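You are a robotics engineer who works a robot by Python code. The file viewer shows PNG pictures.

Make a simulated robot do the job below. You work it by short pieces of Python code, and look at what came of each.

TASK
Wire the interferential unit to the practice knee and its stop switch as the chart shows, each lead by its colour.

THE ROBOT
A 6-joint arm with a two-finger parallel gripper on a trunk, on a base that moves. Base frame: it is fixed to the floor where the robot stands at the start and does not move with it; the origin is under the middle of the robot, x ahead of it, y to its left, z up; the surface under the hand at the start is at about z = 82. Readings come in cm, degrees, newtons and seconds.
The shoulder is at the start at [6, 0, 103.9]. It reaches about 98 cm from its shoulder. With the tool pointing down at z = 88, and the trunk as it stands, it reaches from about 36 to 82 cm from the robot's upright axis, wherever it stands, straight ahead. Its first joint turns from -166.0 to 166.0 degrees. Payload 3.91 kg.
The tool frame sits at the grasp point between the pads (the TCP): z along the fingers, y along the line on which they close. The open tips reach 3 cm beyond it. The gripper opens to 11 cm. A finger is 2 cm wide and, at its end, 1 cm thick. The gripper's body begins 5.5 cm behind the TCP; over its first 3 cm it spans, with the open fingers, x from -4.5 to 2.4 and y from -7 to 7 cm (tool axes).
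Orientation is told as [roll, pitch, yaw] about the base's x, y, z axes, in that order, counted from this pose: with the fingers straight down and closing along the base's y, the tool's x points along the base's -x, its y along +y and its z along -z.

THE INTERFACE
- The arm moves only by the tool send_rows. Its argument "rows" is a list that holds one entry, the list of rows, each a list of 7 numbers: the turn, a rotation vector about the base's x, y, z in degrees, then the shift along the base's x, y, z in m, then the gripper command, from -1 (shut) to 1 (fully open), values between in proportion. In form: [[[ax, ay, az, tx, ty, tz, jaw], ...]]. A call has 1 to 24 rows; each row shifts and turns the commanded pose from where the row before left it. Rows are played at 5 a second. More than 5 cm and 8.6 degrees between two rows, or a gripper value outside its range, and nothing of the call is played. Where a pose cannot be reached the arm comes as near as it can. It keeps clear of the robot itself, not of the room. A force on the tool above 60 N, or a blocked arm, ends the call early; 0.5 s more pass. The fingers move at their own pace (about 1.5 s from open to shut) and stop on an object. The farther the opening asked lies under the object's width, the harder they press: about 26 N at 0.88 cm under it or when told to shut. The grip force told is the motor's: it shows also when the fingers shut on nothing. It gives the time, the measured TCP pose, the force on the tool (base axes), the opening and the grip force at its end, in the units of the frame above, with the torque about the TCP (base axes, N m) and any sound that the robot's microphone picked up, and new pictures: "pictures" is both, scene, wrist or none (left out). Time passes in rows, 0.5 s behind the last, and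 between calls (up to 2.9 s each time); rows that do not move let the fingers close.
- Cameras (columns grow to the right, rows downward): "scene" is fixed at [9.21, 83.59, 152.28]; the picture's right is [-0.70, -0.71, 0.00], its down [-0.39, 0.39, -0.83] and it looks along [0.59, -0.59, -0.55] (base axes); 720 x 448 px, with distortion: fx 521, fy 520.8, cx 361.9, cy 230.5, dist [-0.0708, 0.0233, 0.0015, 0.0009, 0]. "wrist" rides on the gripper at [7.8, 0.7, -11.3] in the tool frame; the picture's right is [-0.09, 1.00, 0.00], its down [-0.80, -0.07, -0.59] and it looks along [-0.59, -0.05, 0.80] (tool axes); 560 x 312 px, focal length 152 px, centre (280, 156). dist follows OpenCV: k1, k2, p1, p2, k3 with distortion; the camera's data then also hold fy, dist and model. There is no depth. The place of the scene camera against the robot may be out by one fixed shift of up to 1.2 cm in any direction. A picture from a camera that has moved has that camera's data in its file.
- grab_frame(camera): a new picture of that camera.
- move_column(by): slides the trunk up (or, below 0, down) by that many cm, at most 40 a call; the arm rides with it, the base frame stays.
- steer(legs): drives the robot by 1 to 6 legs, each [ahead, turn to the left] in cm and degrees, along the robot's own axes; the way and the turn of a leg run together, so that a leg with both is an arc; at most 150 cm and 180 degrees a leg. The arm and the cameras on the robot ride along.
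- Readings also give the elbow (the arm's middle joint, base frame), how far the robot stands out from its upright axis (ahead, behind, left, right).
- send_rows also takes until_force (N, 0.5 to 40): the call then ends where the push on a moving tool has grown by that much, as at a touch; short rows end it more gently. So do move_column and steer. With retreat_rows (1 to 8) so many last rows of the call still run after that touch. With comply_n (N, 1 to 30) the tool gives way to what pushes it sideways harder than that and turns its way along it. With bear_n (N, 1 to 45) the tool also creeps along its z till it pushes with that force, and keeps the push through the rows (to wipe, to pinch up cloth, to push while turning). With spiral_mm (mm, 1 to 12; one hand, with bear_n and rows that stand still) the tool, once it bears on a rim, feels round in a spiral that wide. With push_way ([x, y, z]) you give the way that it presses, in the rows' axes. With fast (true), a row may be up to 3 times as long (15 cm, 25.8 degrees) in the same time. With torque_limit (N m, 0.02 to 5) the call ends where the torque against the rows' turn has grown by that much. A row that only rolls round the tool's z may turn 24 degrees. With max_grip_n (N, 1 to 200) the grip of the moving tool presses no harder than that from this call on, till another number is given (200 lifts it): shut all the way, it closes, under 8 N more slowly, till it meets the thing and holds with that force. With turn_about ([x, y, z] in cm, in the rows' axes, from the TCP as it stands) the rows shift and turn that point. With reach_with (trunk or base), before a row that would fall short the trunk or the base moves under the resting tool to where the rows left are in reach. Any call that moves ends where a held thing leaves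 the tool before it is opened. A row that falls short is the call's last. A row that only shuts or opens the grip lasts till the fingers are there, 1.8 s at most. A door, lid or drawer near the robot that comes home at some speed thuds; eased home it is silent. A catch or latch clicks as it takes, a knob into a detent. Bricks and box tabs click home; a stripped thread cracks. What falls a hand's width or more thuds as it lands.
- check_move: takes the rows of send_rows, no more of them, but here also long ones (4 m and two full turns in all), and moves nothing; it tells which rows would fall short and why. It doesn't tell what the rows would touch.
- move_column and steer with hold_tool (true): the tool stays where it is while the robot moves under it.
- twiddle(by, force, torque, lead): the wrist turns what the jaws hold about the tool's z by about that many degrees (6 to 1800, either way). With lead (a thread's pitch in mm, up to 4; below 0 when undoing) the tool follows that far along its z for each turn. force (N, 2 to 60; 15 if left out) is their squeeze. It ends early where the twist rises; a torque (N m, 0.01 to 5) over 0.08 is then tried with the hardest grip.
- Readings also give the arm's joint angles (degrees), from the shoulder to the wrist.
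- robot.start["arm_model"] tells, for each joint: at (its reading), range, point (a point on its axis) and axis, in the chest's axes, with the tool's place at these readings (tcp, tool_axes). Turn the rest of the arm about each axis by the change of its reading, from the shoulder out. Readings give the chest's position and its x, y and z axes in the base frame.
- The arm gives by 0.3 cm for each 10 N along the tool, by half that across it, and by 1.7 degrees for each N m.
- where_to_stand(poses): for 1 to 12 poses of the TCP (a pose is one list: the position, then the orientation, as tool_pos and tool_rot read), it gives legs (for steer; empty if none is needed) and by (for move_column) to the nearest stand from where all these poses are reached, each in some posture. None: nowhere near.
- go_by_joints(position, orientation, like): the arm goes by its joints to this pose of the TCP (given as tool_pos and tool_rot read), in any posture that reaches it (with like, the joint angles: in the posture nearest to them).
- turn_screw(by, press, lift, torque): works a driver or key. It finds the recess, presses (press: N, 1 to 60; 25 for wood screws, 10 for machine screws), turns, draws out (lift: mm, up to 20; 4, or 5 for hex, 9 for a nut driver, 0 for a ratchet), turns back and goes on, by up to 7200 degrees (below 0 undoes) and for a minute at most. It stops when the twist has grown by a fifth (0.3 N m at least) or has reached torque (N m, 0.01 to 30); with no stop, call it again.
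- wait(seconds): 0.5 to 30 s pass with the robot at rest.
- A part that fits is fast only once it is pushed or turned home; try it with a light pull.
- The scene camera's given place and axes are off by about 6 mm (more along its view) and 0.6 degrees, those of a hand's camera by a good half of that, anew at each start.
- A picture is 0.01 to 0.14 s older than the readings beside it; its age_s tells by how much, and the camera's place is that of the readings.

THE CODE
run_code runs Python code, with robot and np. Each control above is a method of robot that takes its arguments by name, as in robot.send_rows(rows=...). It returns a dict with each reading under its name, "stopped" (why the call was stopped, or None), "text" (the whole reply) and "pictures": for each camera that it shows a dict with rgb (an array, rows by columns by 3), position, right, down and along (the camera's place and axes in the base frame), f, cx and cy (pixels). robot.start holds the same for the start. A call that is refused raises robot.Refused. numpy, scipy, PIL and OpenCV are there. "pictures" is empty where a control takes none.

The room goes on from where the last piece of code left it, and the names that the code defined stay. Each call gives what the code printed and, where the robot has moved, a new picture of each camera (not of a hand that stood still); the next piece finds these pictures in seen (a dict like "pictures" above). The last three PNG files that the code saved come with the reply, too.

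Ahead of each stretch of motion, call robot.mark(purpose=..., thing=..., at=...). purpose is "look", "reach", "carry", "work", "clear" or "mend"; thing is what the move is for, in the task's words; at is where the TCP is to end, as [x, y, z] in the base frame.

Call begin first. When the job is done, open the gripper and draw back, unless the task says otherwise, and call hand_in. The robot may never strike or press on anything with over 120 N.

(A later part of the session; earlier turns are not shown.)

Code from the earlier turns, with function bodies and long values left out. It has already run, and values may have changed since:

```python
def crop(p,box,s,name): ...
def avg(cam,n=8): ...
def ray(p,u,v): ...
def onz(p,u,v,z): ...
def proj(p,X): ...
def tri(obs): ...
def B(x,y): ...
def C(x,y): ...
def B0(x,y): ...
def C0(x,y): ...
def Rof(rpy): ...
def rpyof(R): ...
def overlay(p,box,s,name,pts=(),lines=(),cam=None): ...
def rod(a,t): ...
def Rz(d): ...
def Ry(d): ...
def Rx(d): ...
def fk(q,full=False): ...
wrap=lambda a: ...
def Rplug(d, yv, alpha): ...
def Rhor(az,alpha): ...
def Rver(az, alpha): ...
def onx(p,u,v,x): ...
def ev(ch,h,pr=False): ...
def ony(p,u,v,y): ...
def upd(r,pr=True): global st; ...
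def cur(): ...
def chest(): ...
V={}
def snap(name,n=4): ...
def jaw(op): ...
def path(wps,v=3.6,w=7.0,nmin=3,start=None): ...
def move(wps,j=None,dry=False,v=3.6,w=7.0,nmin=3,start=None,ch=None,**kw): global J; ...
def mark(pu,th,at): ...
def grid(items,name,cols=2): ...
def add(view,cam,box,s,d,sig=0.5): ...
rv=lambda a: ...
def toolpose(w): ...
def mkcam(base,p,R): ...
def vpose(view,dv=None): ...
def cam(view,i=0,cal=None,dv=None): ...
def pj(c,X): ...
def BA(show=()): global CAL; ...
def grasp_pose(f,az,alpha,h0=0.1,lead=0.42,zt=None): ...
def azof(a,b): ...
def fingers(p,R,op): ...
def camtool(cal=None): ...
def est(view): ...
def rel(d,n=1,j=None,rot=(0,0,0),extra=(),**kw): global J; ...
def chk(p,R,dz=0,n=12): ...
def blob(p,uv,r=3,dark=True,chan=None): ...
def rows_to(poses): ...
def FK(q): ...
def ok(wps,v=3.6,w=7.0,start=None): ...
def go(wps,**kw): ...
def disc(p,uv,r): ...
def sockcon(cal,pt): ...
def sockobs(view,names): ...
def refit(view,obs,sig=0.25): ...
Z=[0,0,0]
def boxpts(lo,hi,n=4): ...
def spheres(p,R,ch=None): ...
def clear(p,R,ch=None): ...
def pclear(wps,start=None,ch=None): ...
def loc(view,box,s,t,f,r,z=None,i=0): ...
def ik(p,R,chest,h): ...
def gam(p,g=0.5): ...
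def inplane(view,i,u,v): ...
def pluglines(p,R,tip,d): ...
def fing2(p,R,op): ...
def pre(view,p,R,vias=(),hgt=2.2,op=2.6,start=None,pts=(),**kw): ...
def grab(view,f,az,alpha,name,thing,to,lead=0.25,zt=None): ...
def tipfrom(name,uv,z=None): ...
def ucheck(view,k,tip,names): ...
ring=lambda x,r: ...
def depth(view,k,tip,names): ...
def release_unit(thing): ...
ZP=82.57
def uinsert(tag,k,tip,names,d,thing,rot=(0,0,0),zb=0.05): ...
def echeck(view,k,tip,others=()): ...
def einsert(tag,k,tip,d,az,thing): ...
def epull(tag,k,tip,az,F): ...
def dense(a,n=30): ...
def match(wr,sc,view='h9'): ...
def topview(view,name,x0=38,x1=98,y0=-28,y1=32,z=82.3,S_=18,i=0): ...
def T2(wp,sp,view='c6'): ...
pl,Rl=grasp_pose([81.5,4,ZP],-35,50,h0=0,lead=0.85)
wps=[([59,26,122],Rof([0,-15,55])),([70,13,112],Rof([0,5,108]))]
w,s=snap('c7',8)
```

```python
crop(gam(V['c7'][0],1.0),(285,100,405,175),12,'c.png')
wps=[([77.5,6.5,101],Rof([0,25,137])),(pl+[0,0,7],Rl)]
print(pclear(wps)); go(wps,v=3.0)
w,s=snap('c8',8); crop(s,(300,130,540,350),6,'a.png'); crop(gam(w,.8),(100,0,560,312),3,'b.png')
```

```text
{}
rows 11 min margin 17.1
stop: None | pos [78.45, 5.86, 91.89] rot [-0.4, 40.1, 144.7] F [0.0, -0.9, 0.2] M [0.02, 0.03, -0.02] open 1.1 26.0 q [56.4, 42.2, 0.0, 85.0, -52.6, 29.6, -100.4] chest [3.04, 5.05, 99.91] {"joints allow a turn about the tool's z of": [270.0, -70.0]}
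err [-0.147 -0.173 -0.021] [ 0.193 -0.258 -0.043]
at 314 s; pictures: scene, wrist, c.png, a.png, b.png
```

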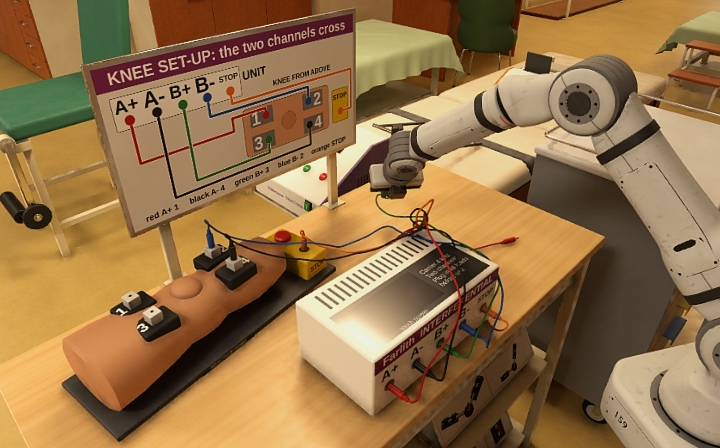

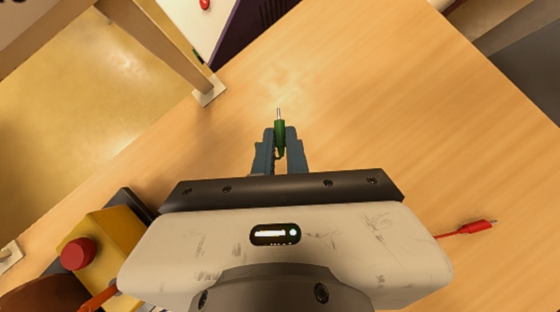

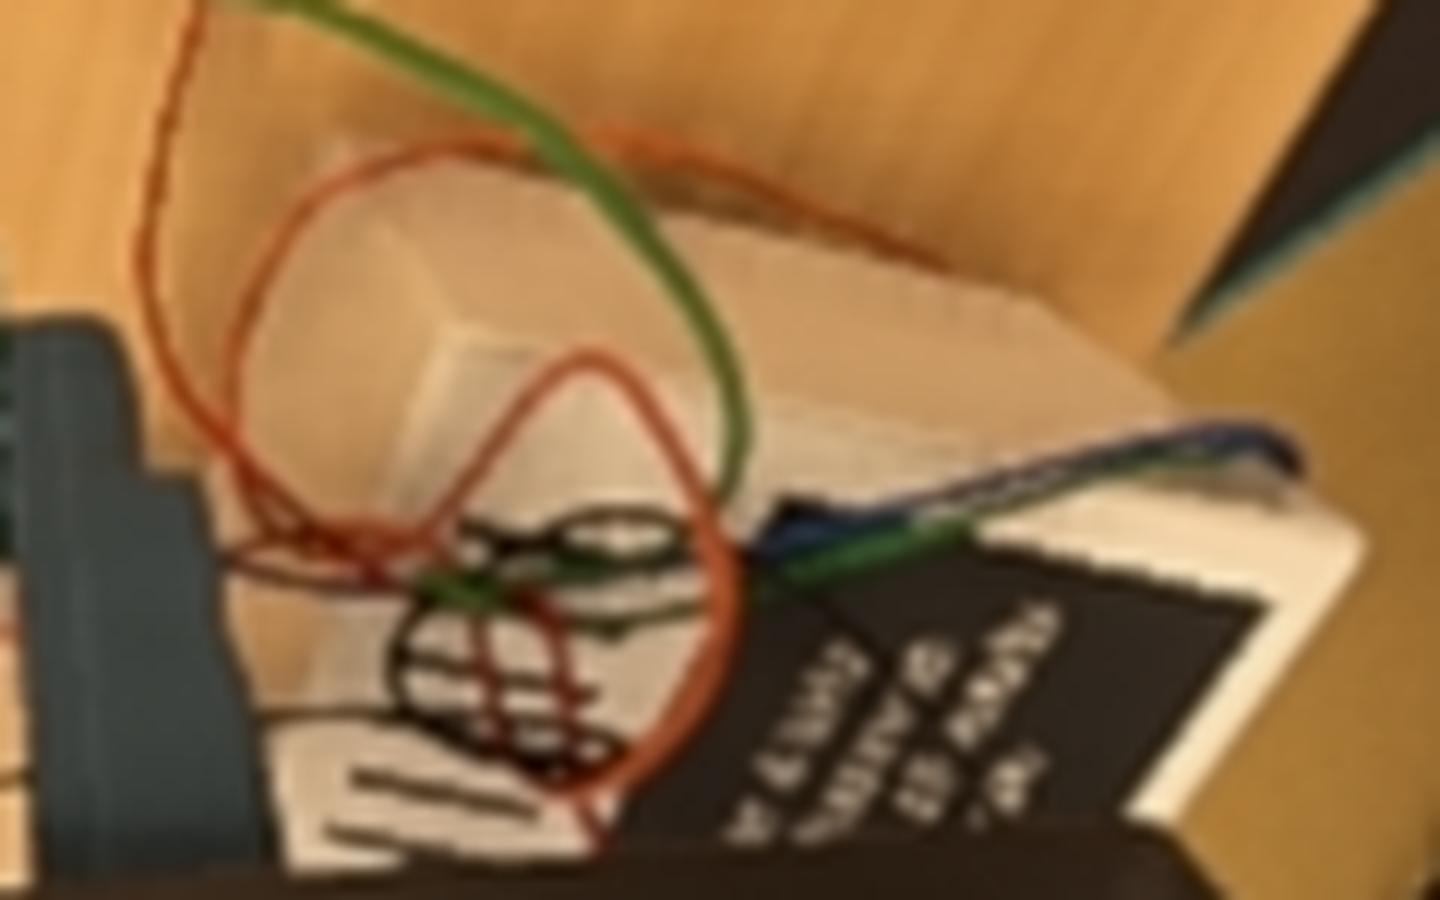

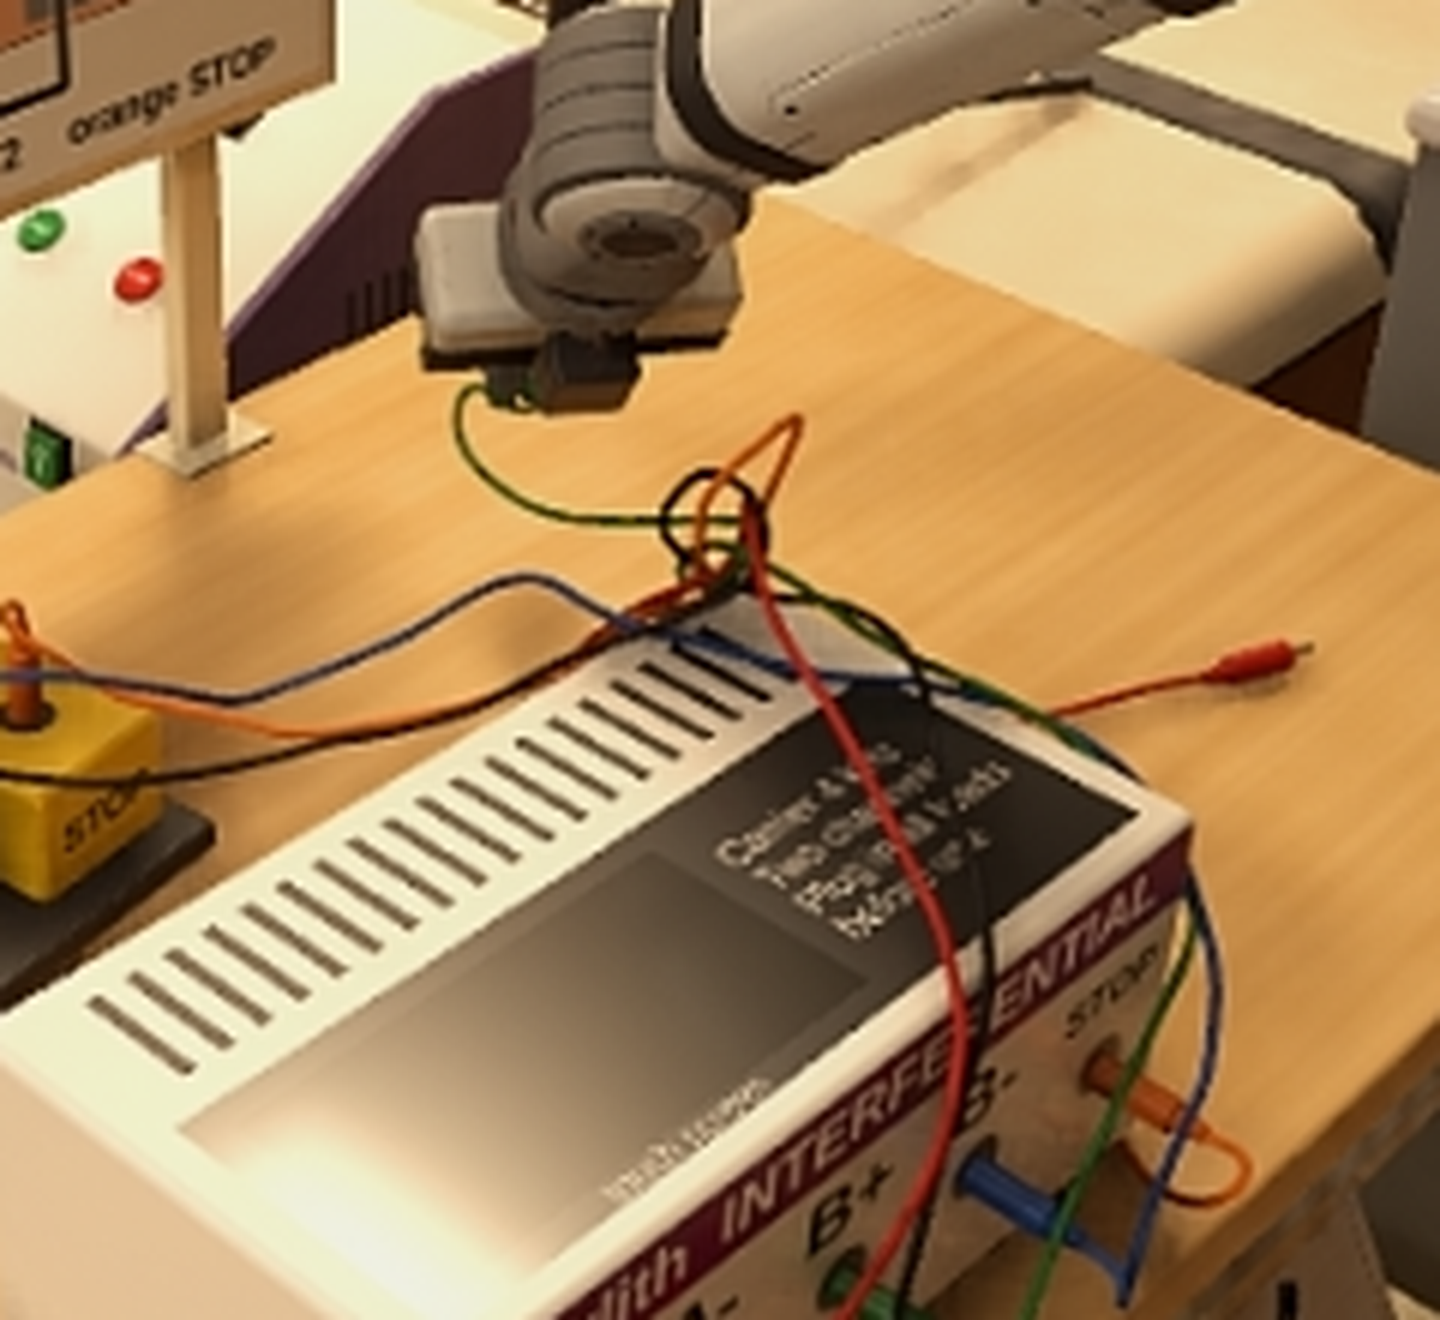

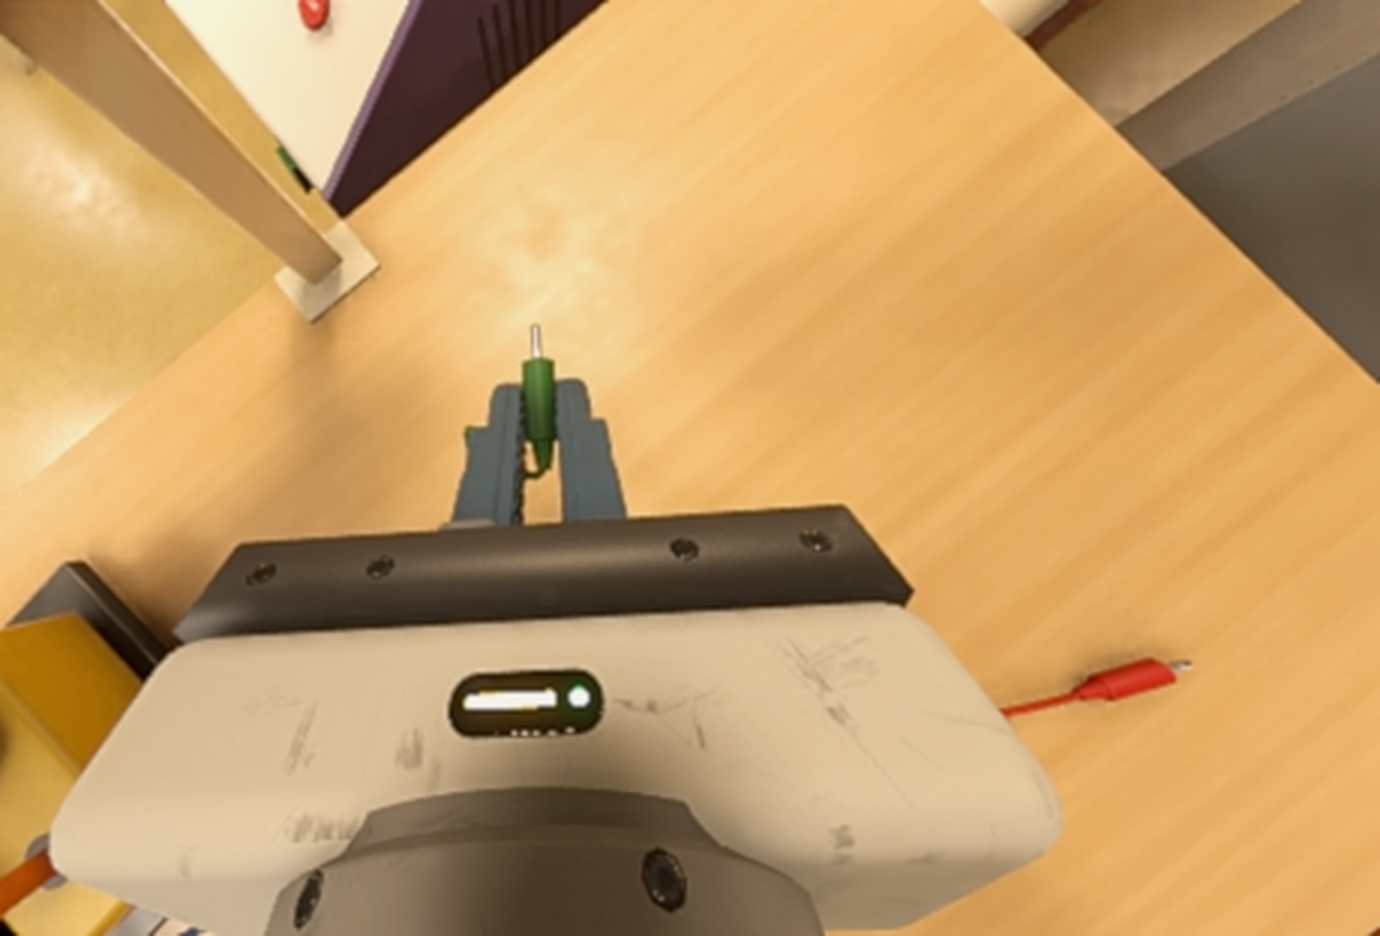

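```python
pl,Rl=grasp_pose([84.5,1.5,ZP],-35,50,h0=0,lead=0.85)
mark('mend','green lead caught on the unit corner: lay its plug down',pl)
wps=[(pl+[-0.5,0.4,3],Rl),(pl+[0,0,0.7],Rl)]; print(pclear(wps)); go(wps,v=2.0)
r=rel([0,0,-1.1],8,until_force=3,extra=[[0,0,0.04]],retreat_rows=1); print(pl)
w,s=snap('c9',6); crop(s,(300,130,540,350),6,'a.png'); crop(gam(w,.8),(220,80,340,180),9,'b.png')
```

```text
{'table': (5.3, 'body')}
rows 6 min margin 37.9
stop: None | pos [81.52, 3.76, 85.71] rot [0.2, 40.1, 145.2] F [-0.1, 1.2, -0.4] M [-0.01, 0.03, 0.01] open 1.1 26.2 q [58.5, 51.3, 0.0, 78.1, -55.2, 27.4, -99.2] chest [3.03, 5.05, 99.91] {"joints allow a turn about the tool's z of": [270.0, -70.0]}
err [-0.077  0.227  0.099] [-0.183  0.006  0.071]
stop: None | pos [81.45, 3.51, 84.79] rot [0.2, 40.1, 145.2] F [-0.2, 0.5, 0.7] M [0.03, -0.01, 0.0] open 1.1 25.9 q [58.5, 51.9, 0.0, 78.1, -56.4, 27.0, -97.8] chest [3.02, 5.05, 99.9] {"joints allow a turn about the tool's z of": [270.0, -70.0], 'a touch in row 8; it went on from row 9': ''}
[81.597  3.533 84.911]
at 318 s; pictures: scene, wrist, a.png, b.png
```

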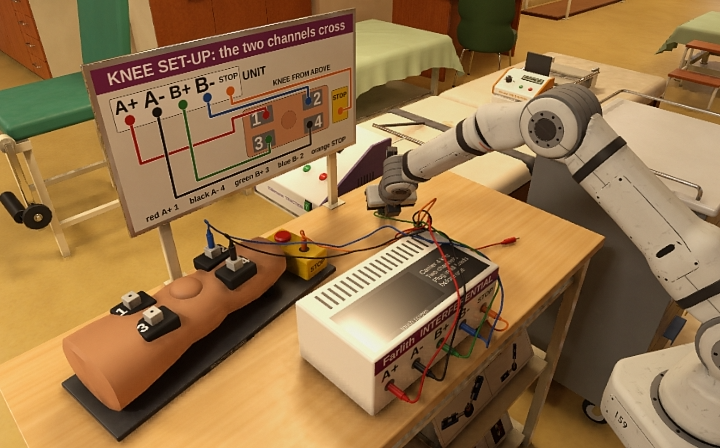

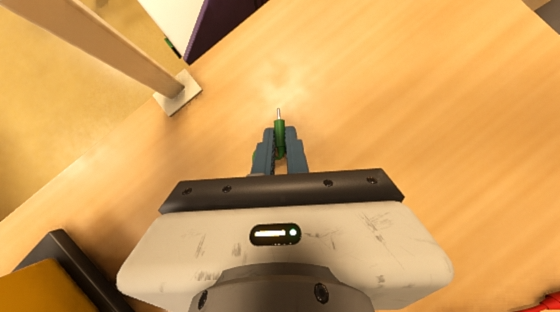

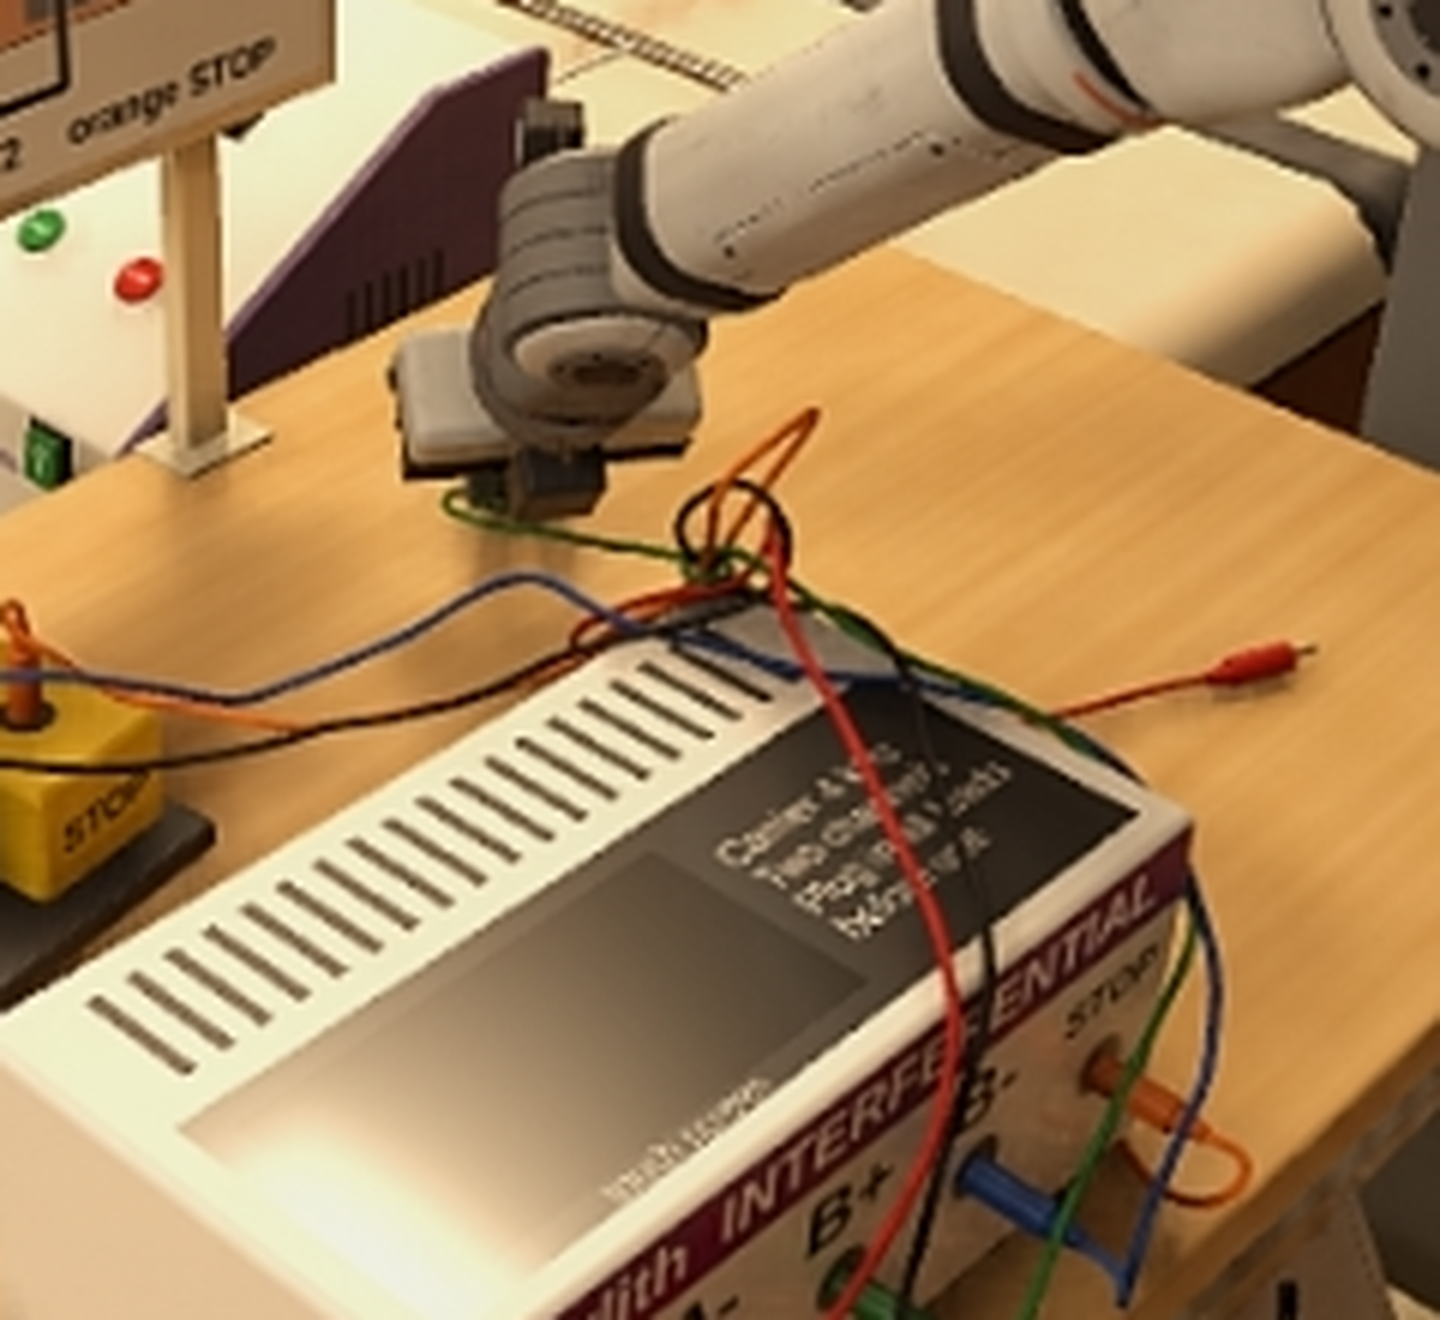

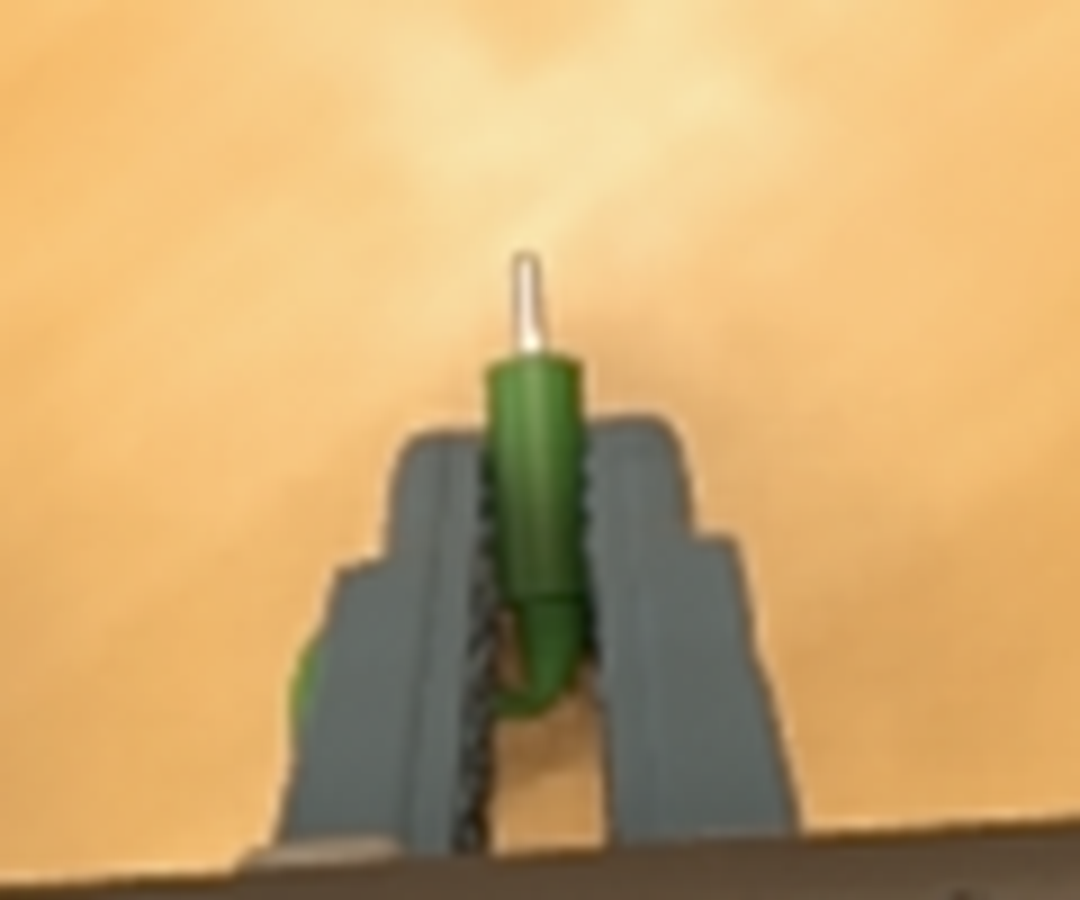

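```python
def Rpinch(yaw,tilt,lean): # tilt: fingers toward +x ; lean: about base x
    return rv([lean,0,0])@rv([0,-tilt,0])@Rof([0,0,yaw])
for tilt in (10,15,20):
  for c in ([3.03,5.05,99.9],[3.03,5.05,90]):
    R1=Rpinch(105,tilt,8); p1=np.array([40.7,22,89.8])-2.2*R1[:,2]
    R2=Rpinch(105,tilt,-22); p2=np.array([40.7,25.3,94.7])-2.2*R2[:,2]
    print(tilt,c[2],[ (None if q[0] is None else q[0].round(),round(q[1])) for q in (ik(p1,R1,np.array(c),59.5),ik(p1+[-2,-1,8],R1,np.array(c),59.5),ik(p2,R2,np.array(c),59.5))],clear(p1,R1))
p,R=cur(); R1=Rpinch(105,15,8)
wps=[(p+[0.3,-0.2,3.5],R),([76,5,100],Rof([0,25,138])),([58,8,106],Rof([0,5,120])),([39.5,19,101],R1)]
print(pclear(wps)); move(wps,dry=True); print(ok(wps))
```

```text
10 99.9 [(array([ 44.,   5., 139.,  12.,  25., -99.]), 8), (array([ 45.,  -8., 136.,   8.,  40., -95.]), 11), (array([ 22.,   9., 126., -29.,  54., -50.]), 21)] {'unit': (2.9, 'body')}
10 90 [(array([ 44.,  -6., 131.,   7.,  43., -93.]), 16), (array([ 45., -14., 125.,   6.,  57., -92.]), 8), (array([ 22.,   1., 118., -25.,  69., -59.]), 23)] {'unit': (2.9, 'body')}
15 99.9 [(array([ 43.,   3., 142.,  10.,  18., -96.]), 5), (array([ 43., -10., 139.,   6.,  34., -92.]), 8), (array([ 20.,   7., 129., -35.,  51., -45.]), 18)] {'unit': (3.2, 'body')}
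15 90 [(array([ 43.,  -8., 134.,   5.,  38., -91.]), 13), (array([ 43., -17., 128.,   4.,  52., -90.]), 6), (array([ 20.,  -1., 121., -29.,  65., -55.]), 21)] {'unit': (3.2, 'body')}
20 99.9 [(array([ 41.,   2., 145.,   5.,  12., -90.]), 2), (array([ 42., -12., 142.,   3.,  29., -88.]), 5), (array([ 19.,   6., 132., -41.,  48., -39.]), 15)] {'unit': (3.5, 'body')}
20 90 [(array([ 41., -11., 137.,   2.,  32., -87.]), 10), (array([ 42., -19., 131.,   2.,  47., -87.]), 3), (array([ 19.,  -3., 124., -34.,  62., -51.]), 20)] {'unit': (3.5, 'body')}
{'table': (4.4, 'body')}
rows 19 min margin 10.1
[81.4  3.5 84.8] [ 59.  52.  78. -57.  27. -97.] 38
[81.7  3.3 87.6] [  59.   50.   77.  -52.   28. -103.] 37
[80.   3.9 94.6] [  59.   44.   74.  -32.   40. -120.] 33
[ 75.9   5.  100. ] [  59.   38.   74.  -21.   51. -126.] 34
[ 70.3   5.9 103.2] [  59.   31.   79.  -15.   58. -124.] 40
[ 63.    7.  105.4] [  60.   23.   89.   -9.   63. -121.] 45
[ 56.4   8.5 106. ] [  60.   14.   99.   -4.   63. -118.] 37
[ 50.3  11.2 105.3] [  59.    5.  113.    1.   55. -113.] 27
[ 44.5  14.9 103.6] [  54.   -4.  126.    5.   47. -107.] 19
[ 40.   18.5 101.4] [ 48.  -9. 136.   7.  38. -98.] 11
[ 39.5  19.  101. ] [ 47. -10. 137.   7.  37. -97.] 10
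every row is in reach
True
at 318 s; pictures: scene, wrist
```

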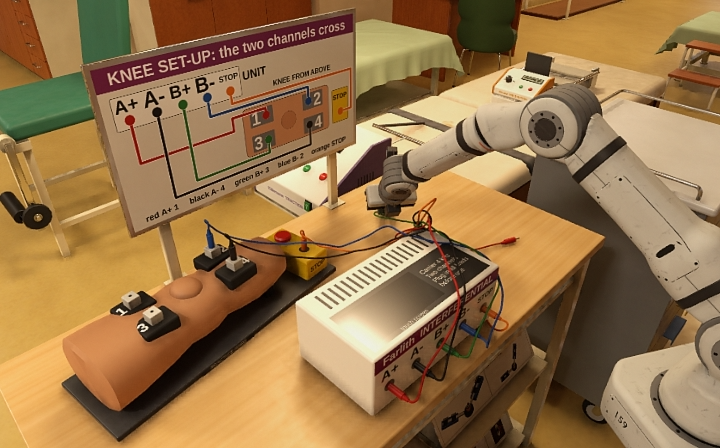

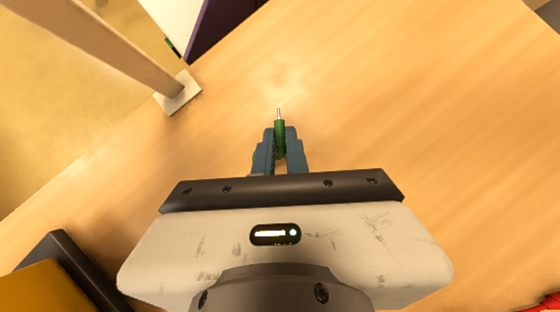

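```python
rel([0,0,0],1,j=jaw(2.4),extra=[Z])
mark('mend','green lead caught on the unit corner',[40.2,21.7,92])
p,R=cur(); R1=Rpinch(105,12,5)
wps=[(p+[0.3,-0.2,3.5],R),([76,3,100],Rof([0,25,138])),([58,4,107],Rof([0,5,120])),([39.5,19.5,100],R1)]
go(wps,j=jaw(1.8))
w,s=snap('m1',10); crop(s,(340,180,540,400),6,'a.png'); crop(gam(w,.7),(200,10,380,180),7,'b.png')
```

```text
stop: None | pos [81.48, 3.5, 85.09] rot [0.2, 40.1, 145.3] F [-0.2, 0.3, 0.0] M [0.03, 0.01, 0.01] open 2.49 0.0 q [58.5, 51.7, 0.0, 78.4, -56.4, 26.9, -97.9] chest [3.02, 5.05, 99.9] {'mean force': [-0.3, 0.21, 0.56], "joints allow a turn about the tool's z of": [270.0, -70.0]}
rows 19 min margin 11.4
stop: None | pos [39.63, 19.53, 99.86] rot [-12.7, -1.7, 104.7] F [-0.2, 0.3, -1.1] M [-0.04, -0.04, 0.0] open 1.87 0.0 q [44.7, -7.1, 0.0, 135.8, 2.7, 38.6, -91.7] chest [3.01, 5.05, 99.91] {"joints allow a turn about the tool's z of": [260.0, -80.0]}
err [ 0.13  0.03 -0.14] [-0.093  0.15   0.033]
at 323 s; pictures: scene, wrist, a.png, b.png
```

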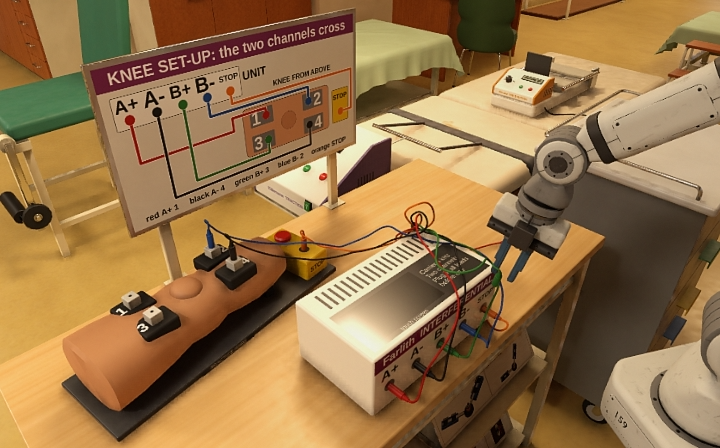

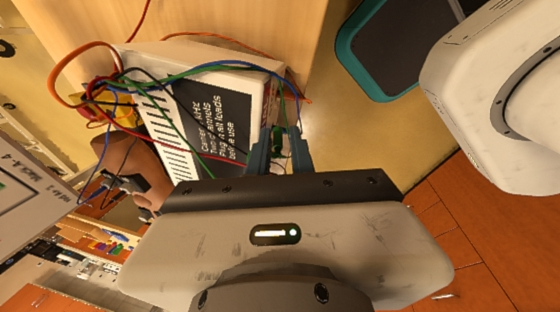

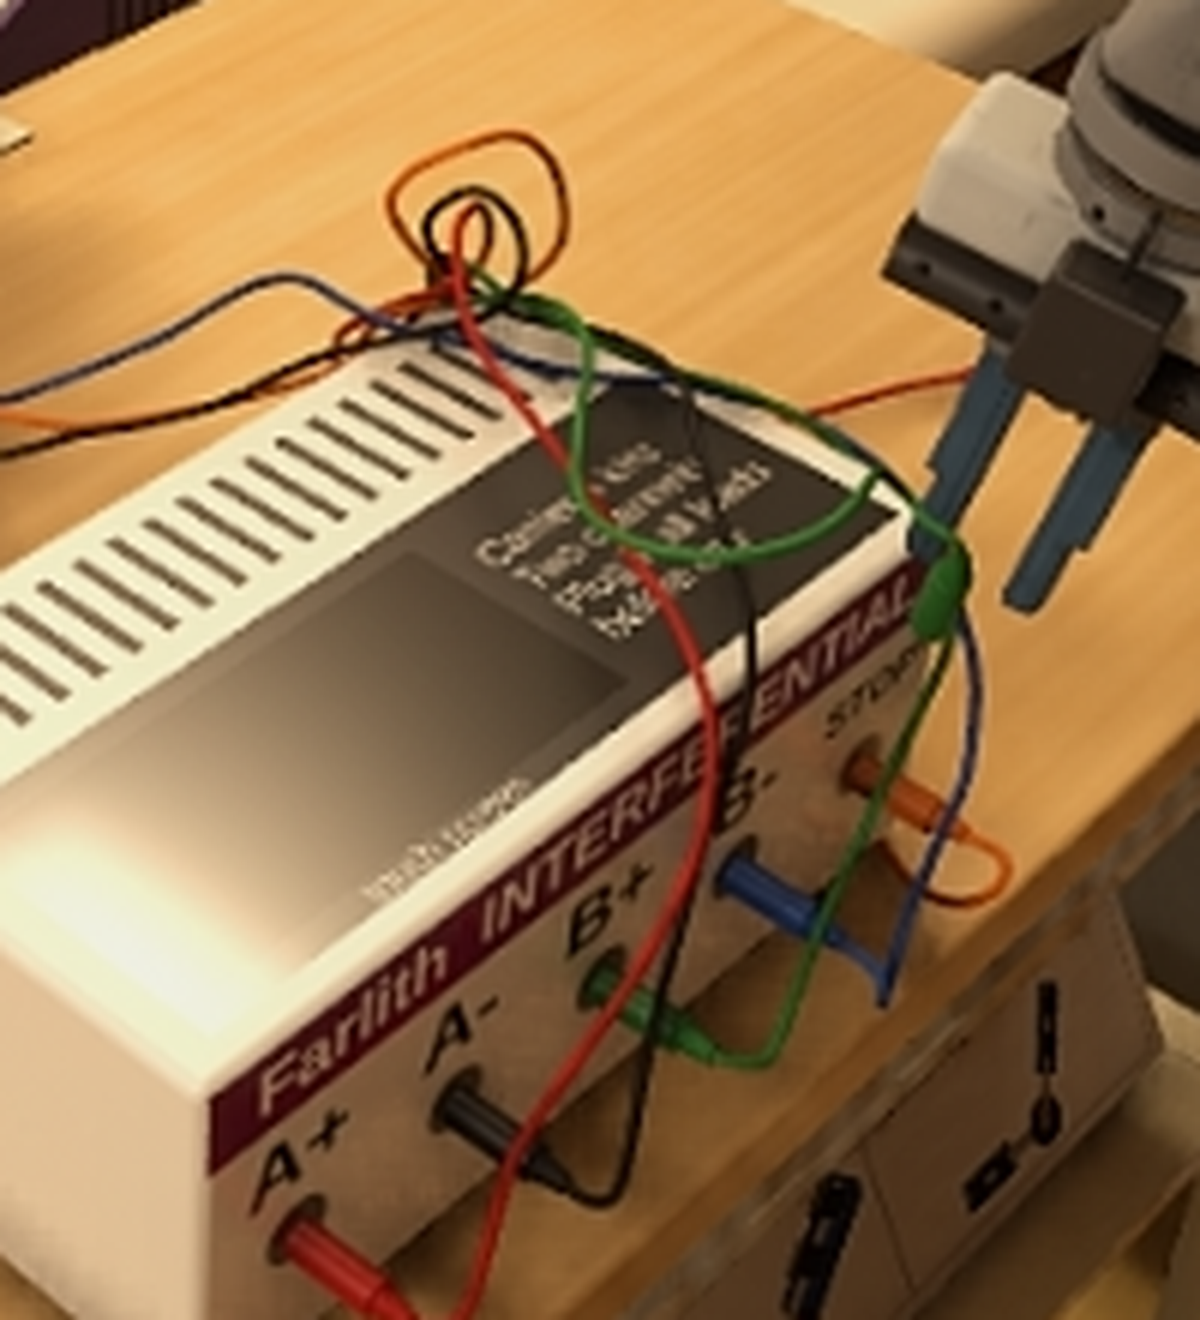

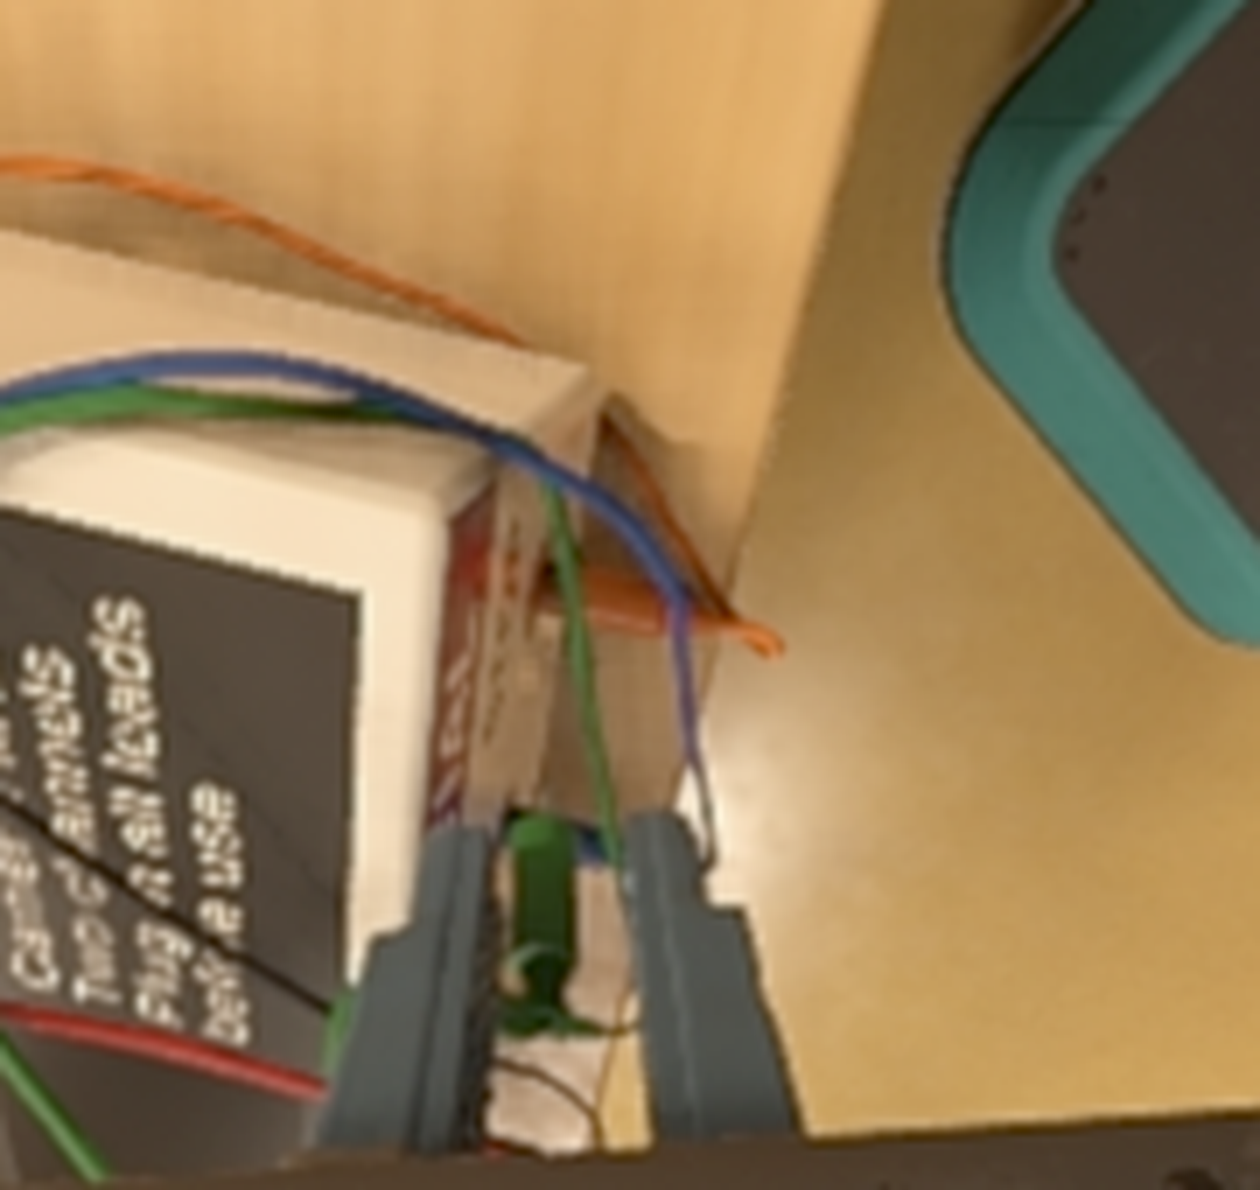

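```python
w,s=snap('m1',24)
crop(gam(s,.7),(470,230,535,295),18,'a.png'); crop(gam(w,.6),(225,115,320,185),14,'b.png')
grid([(gam(V['c7'][1],.6),(375,105,425,160),12),(gam(V['c6'][1],.6),(350,135,400,190),12),(gam(V['c8'][1],.6),(365,170,415,225),12),(gam(V['h8'][1],.6),(440,140,490,195),12)],'c.png')
for wp,sp in [((200+545/7,10+1010/7),(340+955/6,180+545/6)),((200+335/7,10+1010/7),(340+875/6,180+478/6)),((200+540/7,10+825/7),(340+928/6,180+635/6))]:
    X,e=T2(wp,sp,'m1'); p,R=vpose('m1'); print(X,e,R.T@(X-p))
```

```text
[39.8 21.2 98.5] 0.22 [-1.442 -0.388  1.5  ]
[42.8 21.4 99.5] 0.1 [-0.902 -3.491  1.156]
[41.  20.5 94.5] 0.25 [-0.338 -0.475  5.587]
at 323 s; pictures: a.png, b.png, c.png
```

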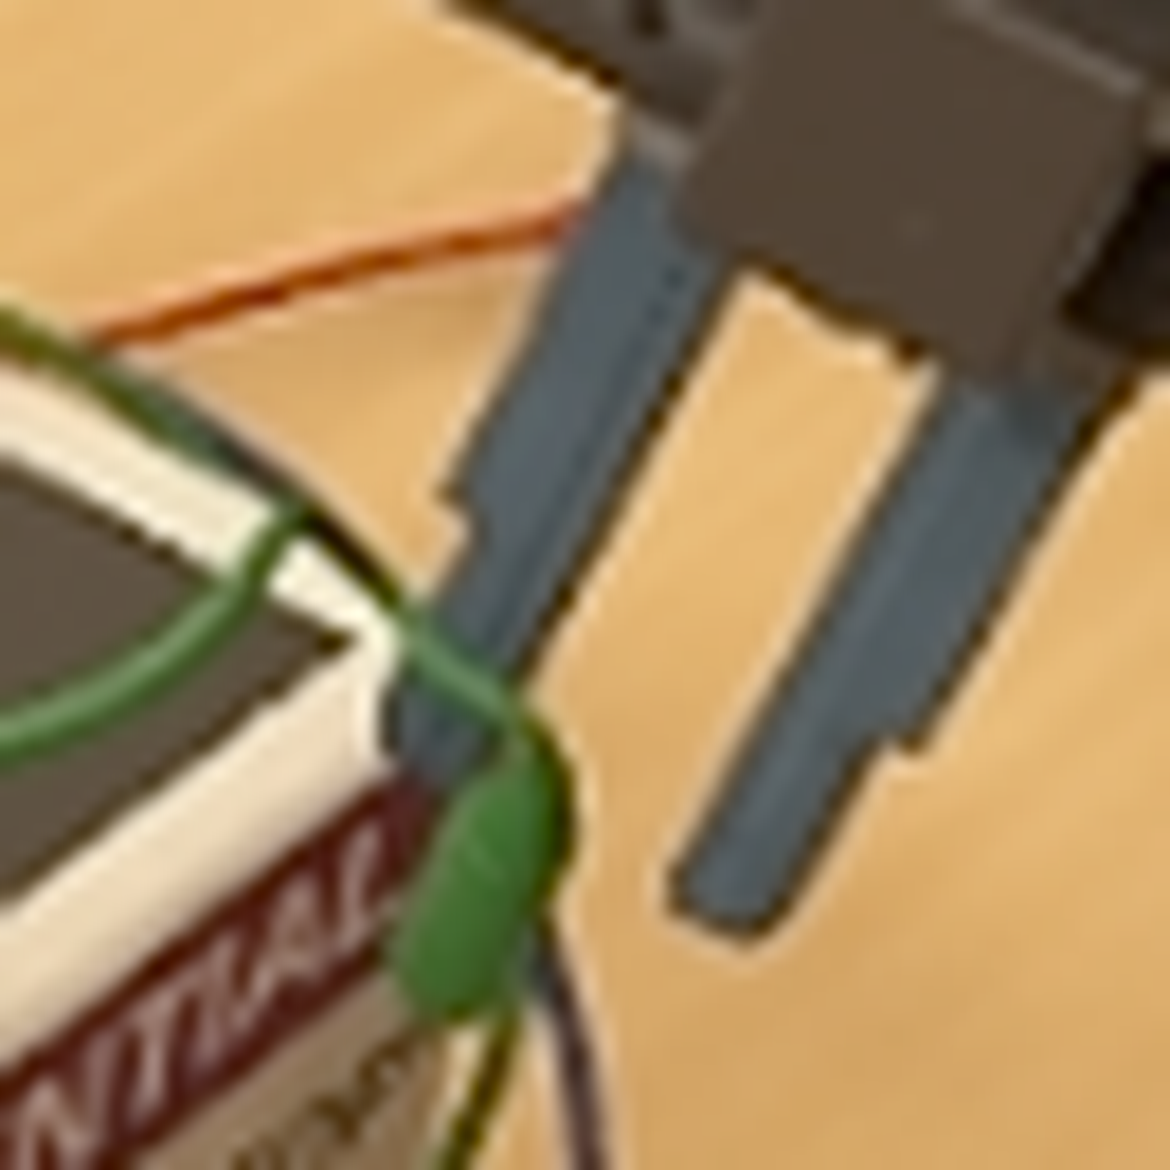

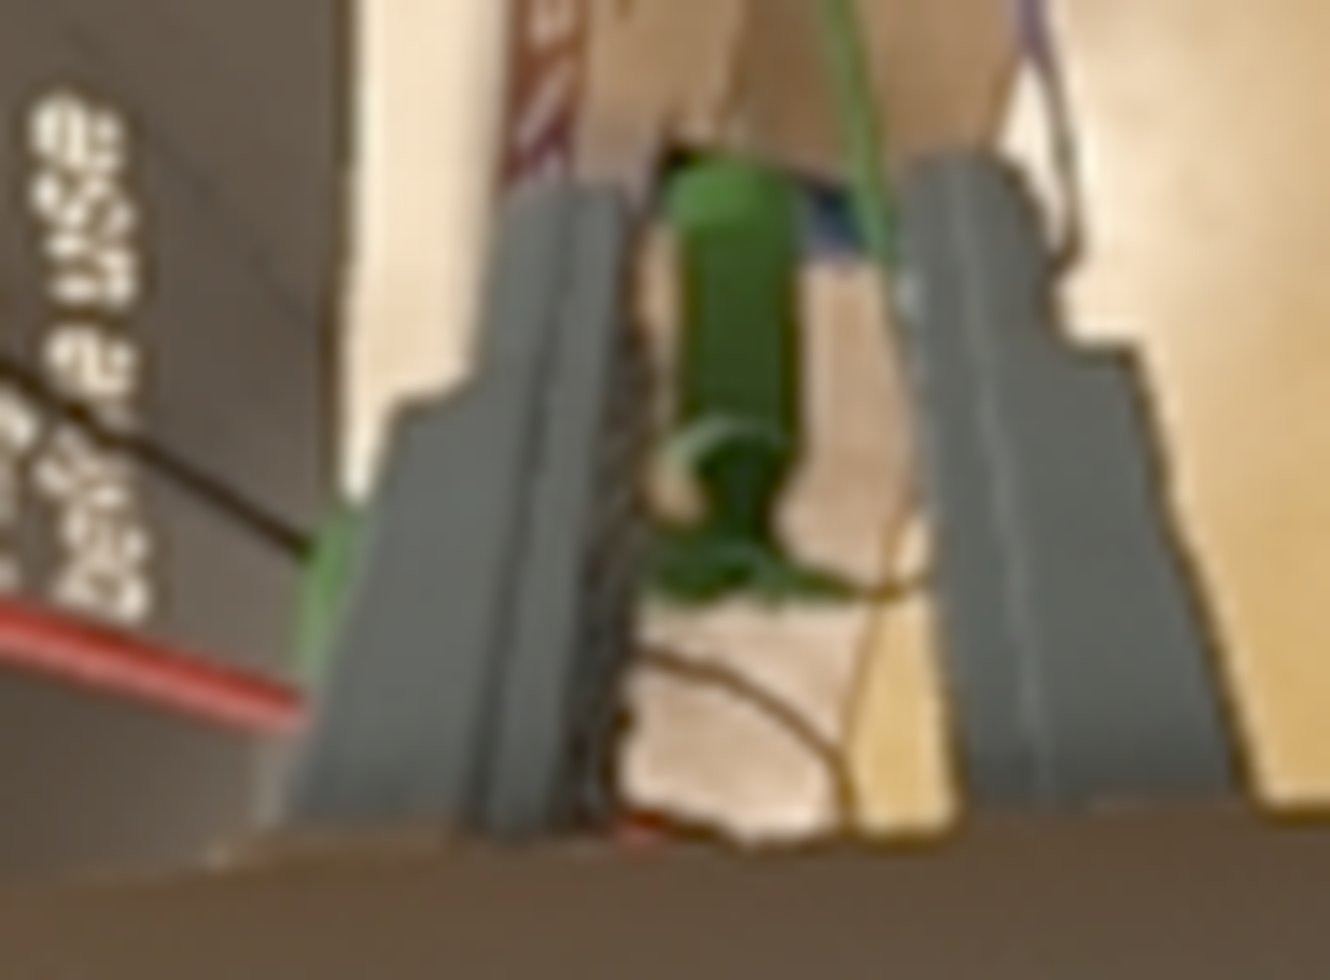

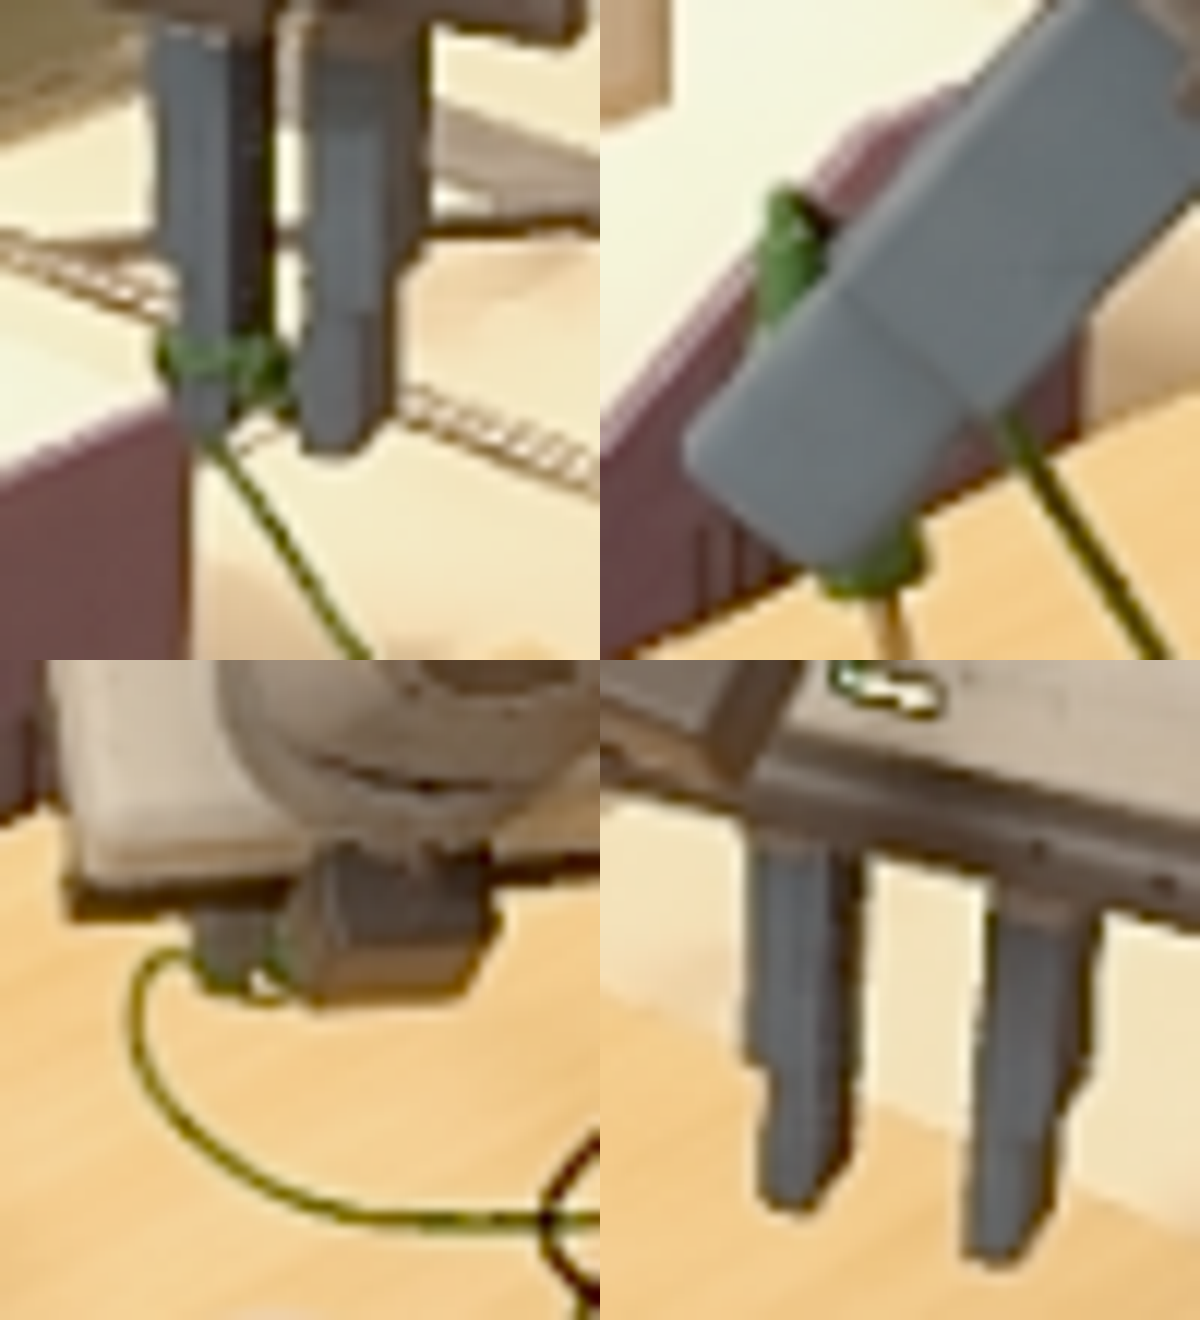

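```python
p,R=cur(); dirn=Rz(-40)@np.array([1,0,0]); Rm=Rof([0,15,140]); pm=np.array([80.5,2.0,89.6])
mark('mend','green lead wedged on a finger: lay its plug down and free it',pm+dirn*4-[0,0,4])
wps=[([39.8,14,101.5],Rpinch(105,10,0)),([43,6,99],Rof([-3,0,108])),([53,-1,93],Rof([0,0,115])),([68,-2,92],Rof([0,8,130])),(pm,Rm)]
print(pclear(wps)); print(ik(pm+dirn*7-[0,0,4],Rm,*chest())); go(wps,v=2.6,j=jaw(3.0))
w,s=snap('m2',8); crop(s,(320,130,540,330),6,'a.png'); crop(gam(w,.8),(220,80,340,180),9,'b.png')
```

```text
{}
(array([  66.507,   72.308,   28.303,   -8.809,   66.969, -144.438]), np.float64(2.5679765733063107))
rows 24 min margin 11.6
stop: None | pos [80.44, 1.98, 89.57] rot [0.0, 14.7, 140.2] F [-0.5, -0.3, 0.0] M [0.03, 0.0, 0.03] open 3.05 0.2 q [63.3, 54.4, 0.0, 58.2, -10.5, 55.8, -139.1] chest [3.03, 5.05, 99.9] {"joints allow a turn about the tool's z of": [310.0, -30.0]}
err [-0.06 -0.02 -0.03] [0.192 0.23  0.2  ]
at 329 s; pictures: scene, wrist, a.png, b.png
```

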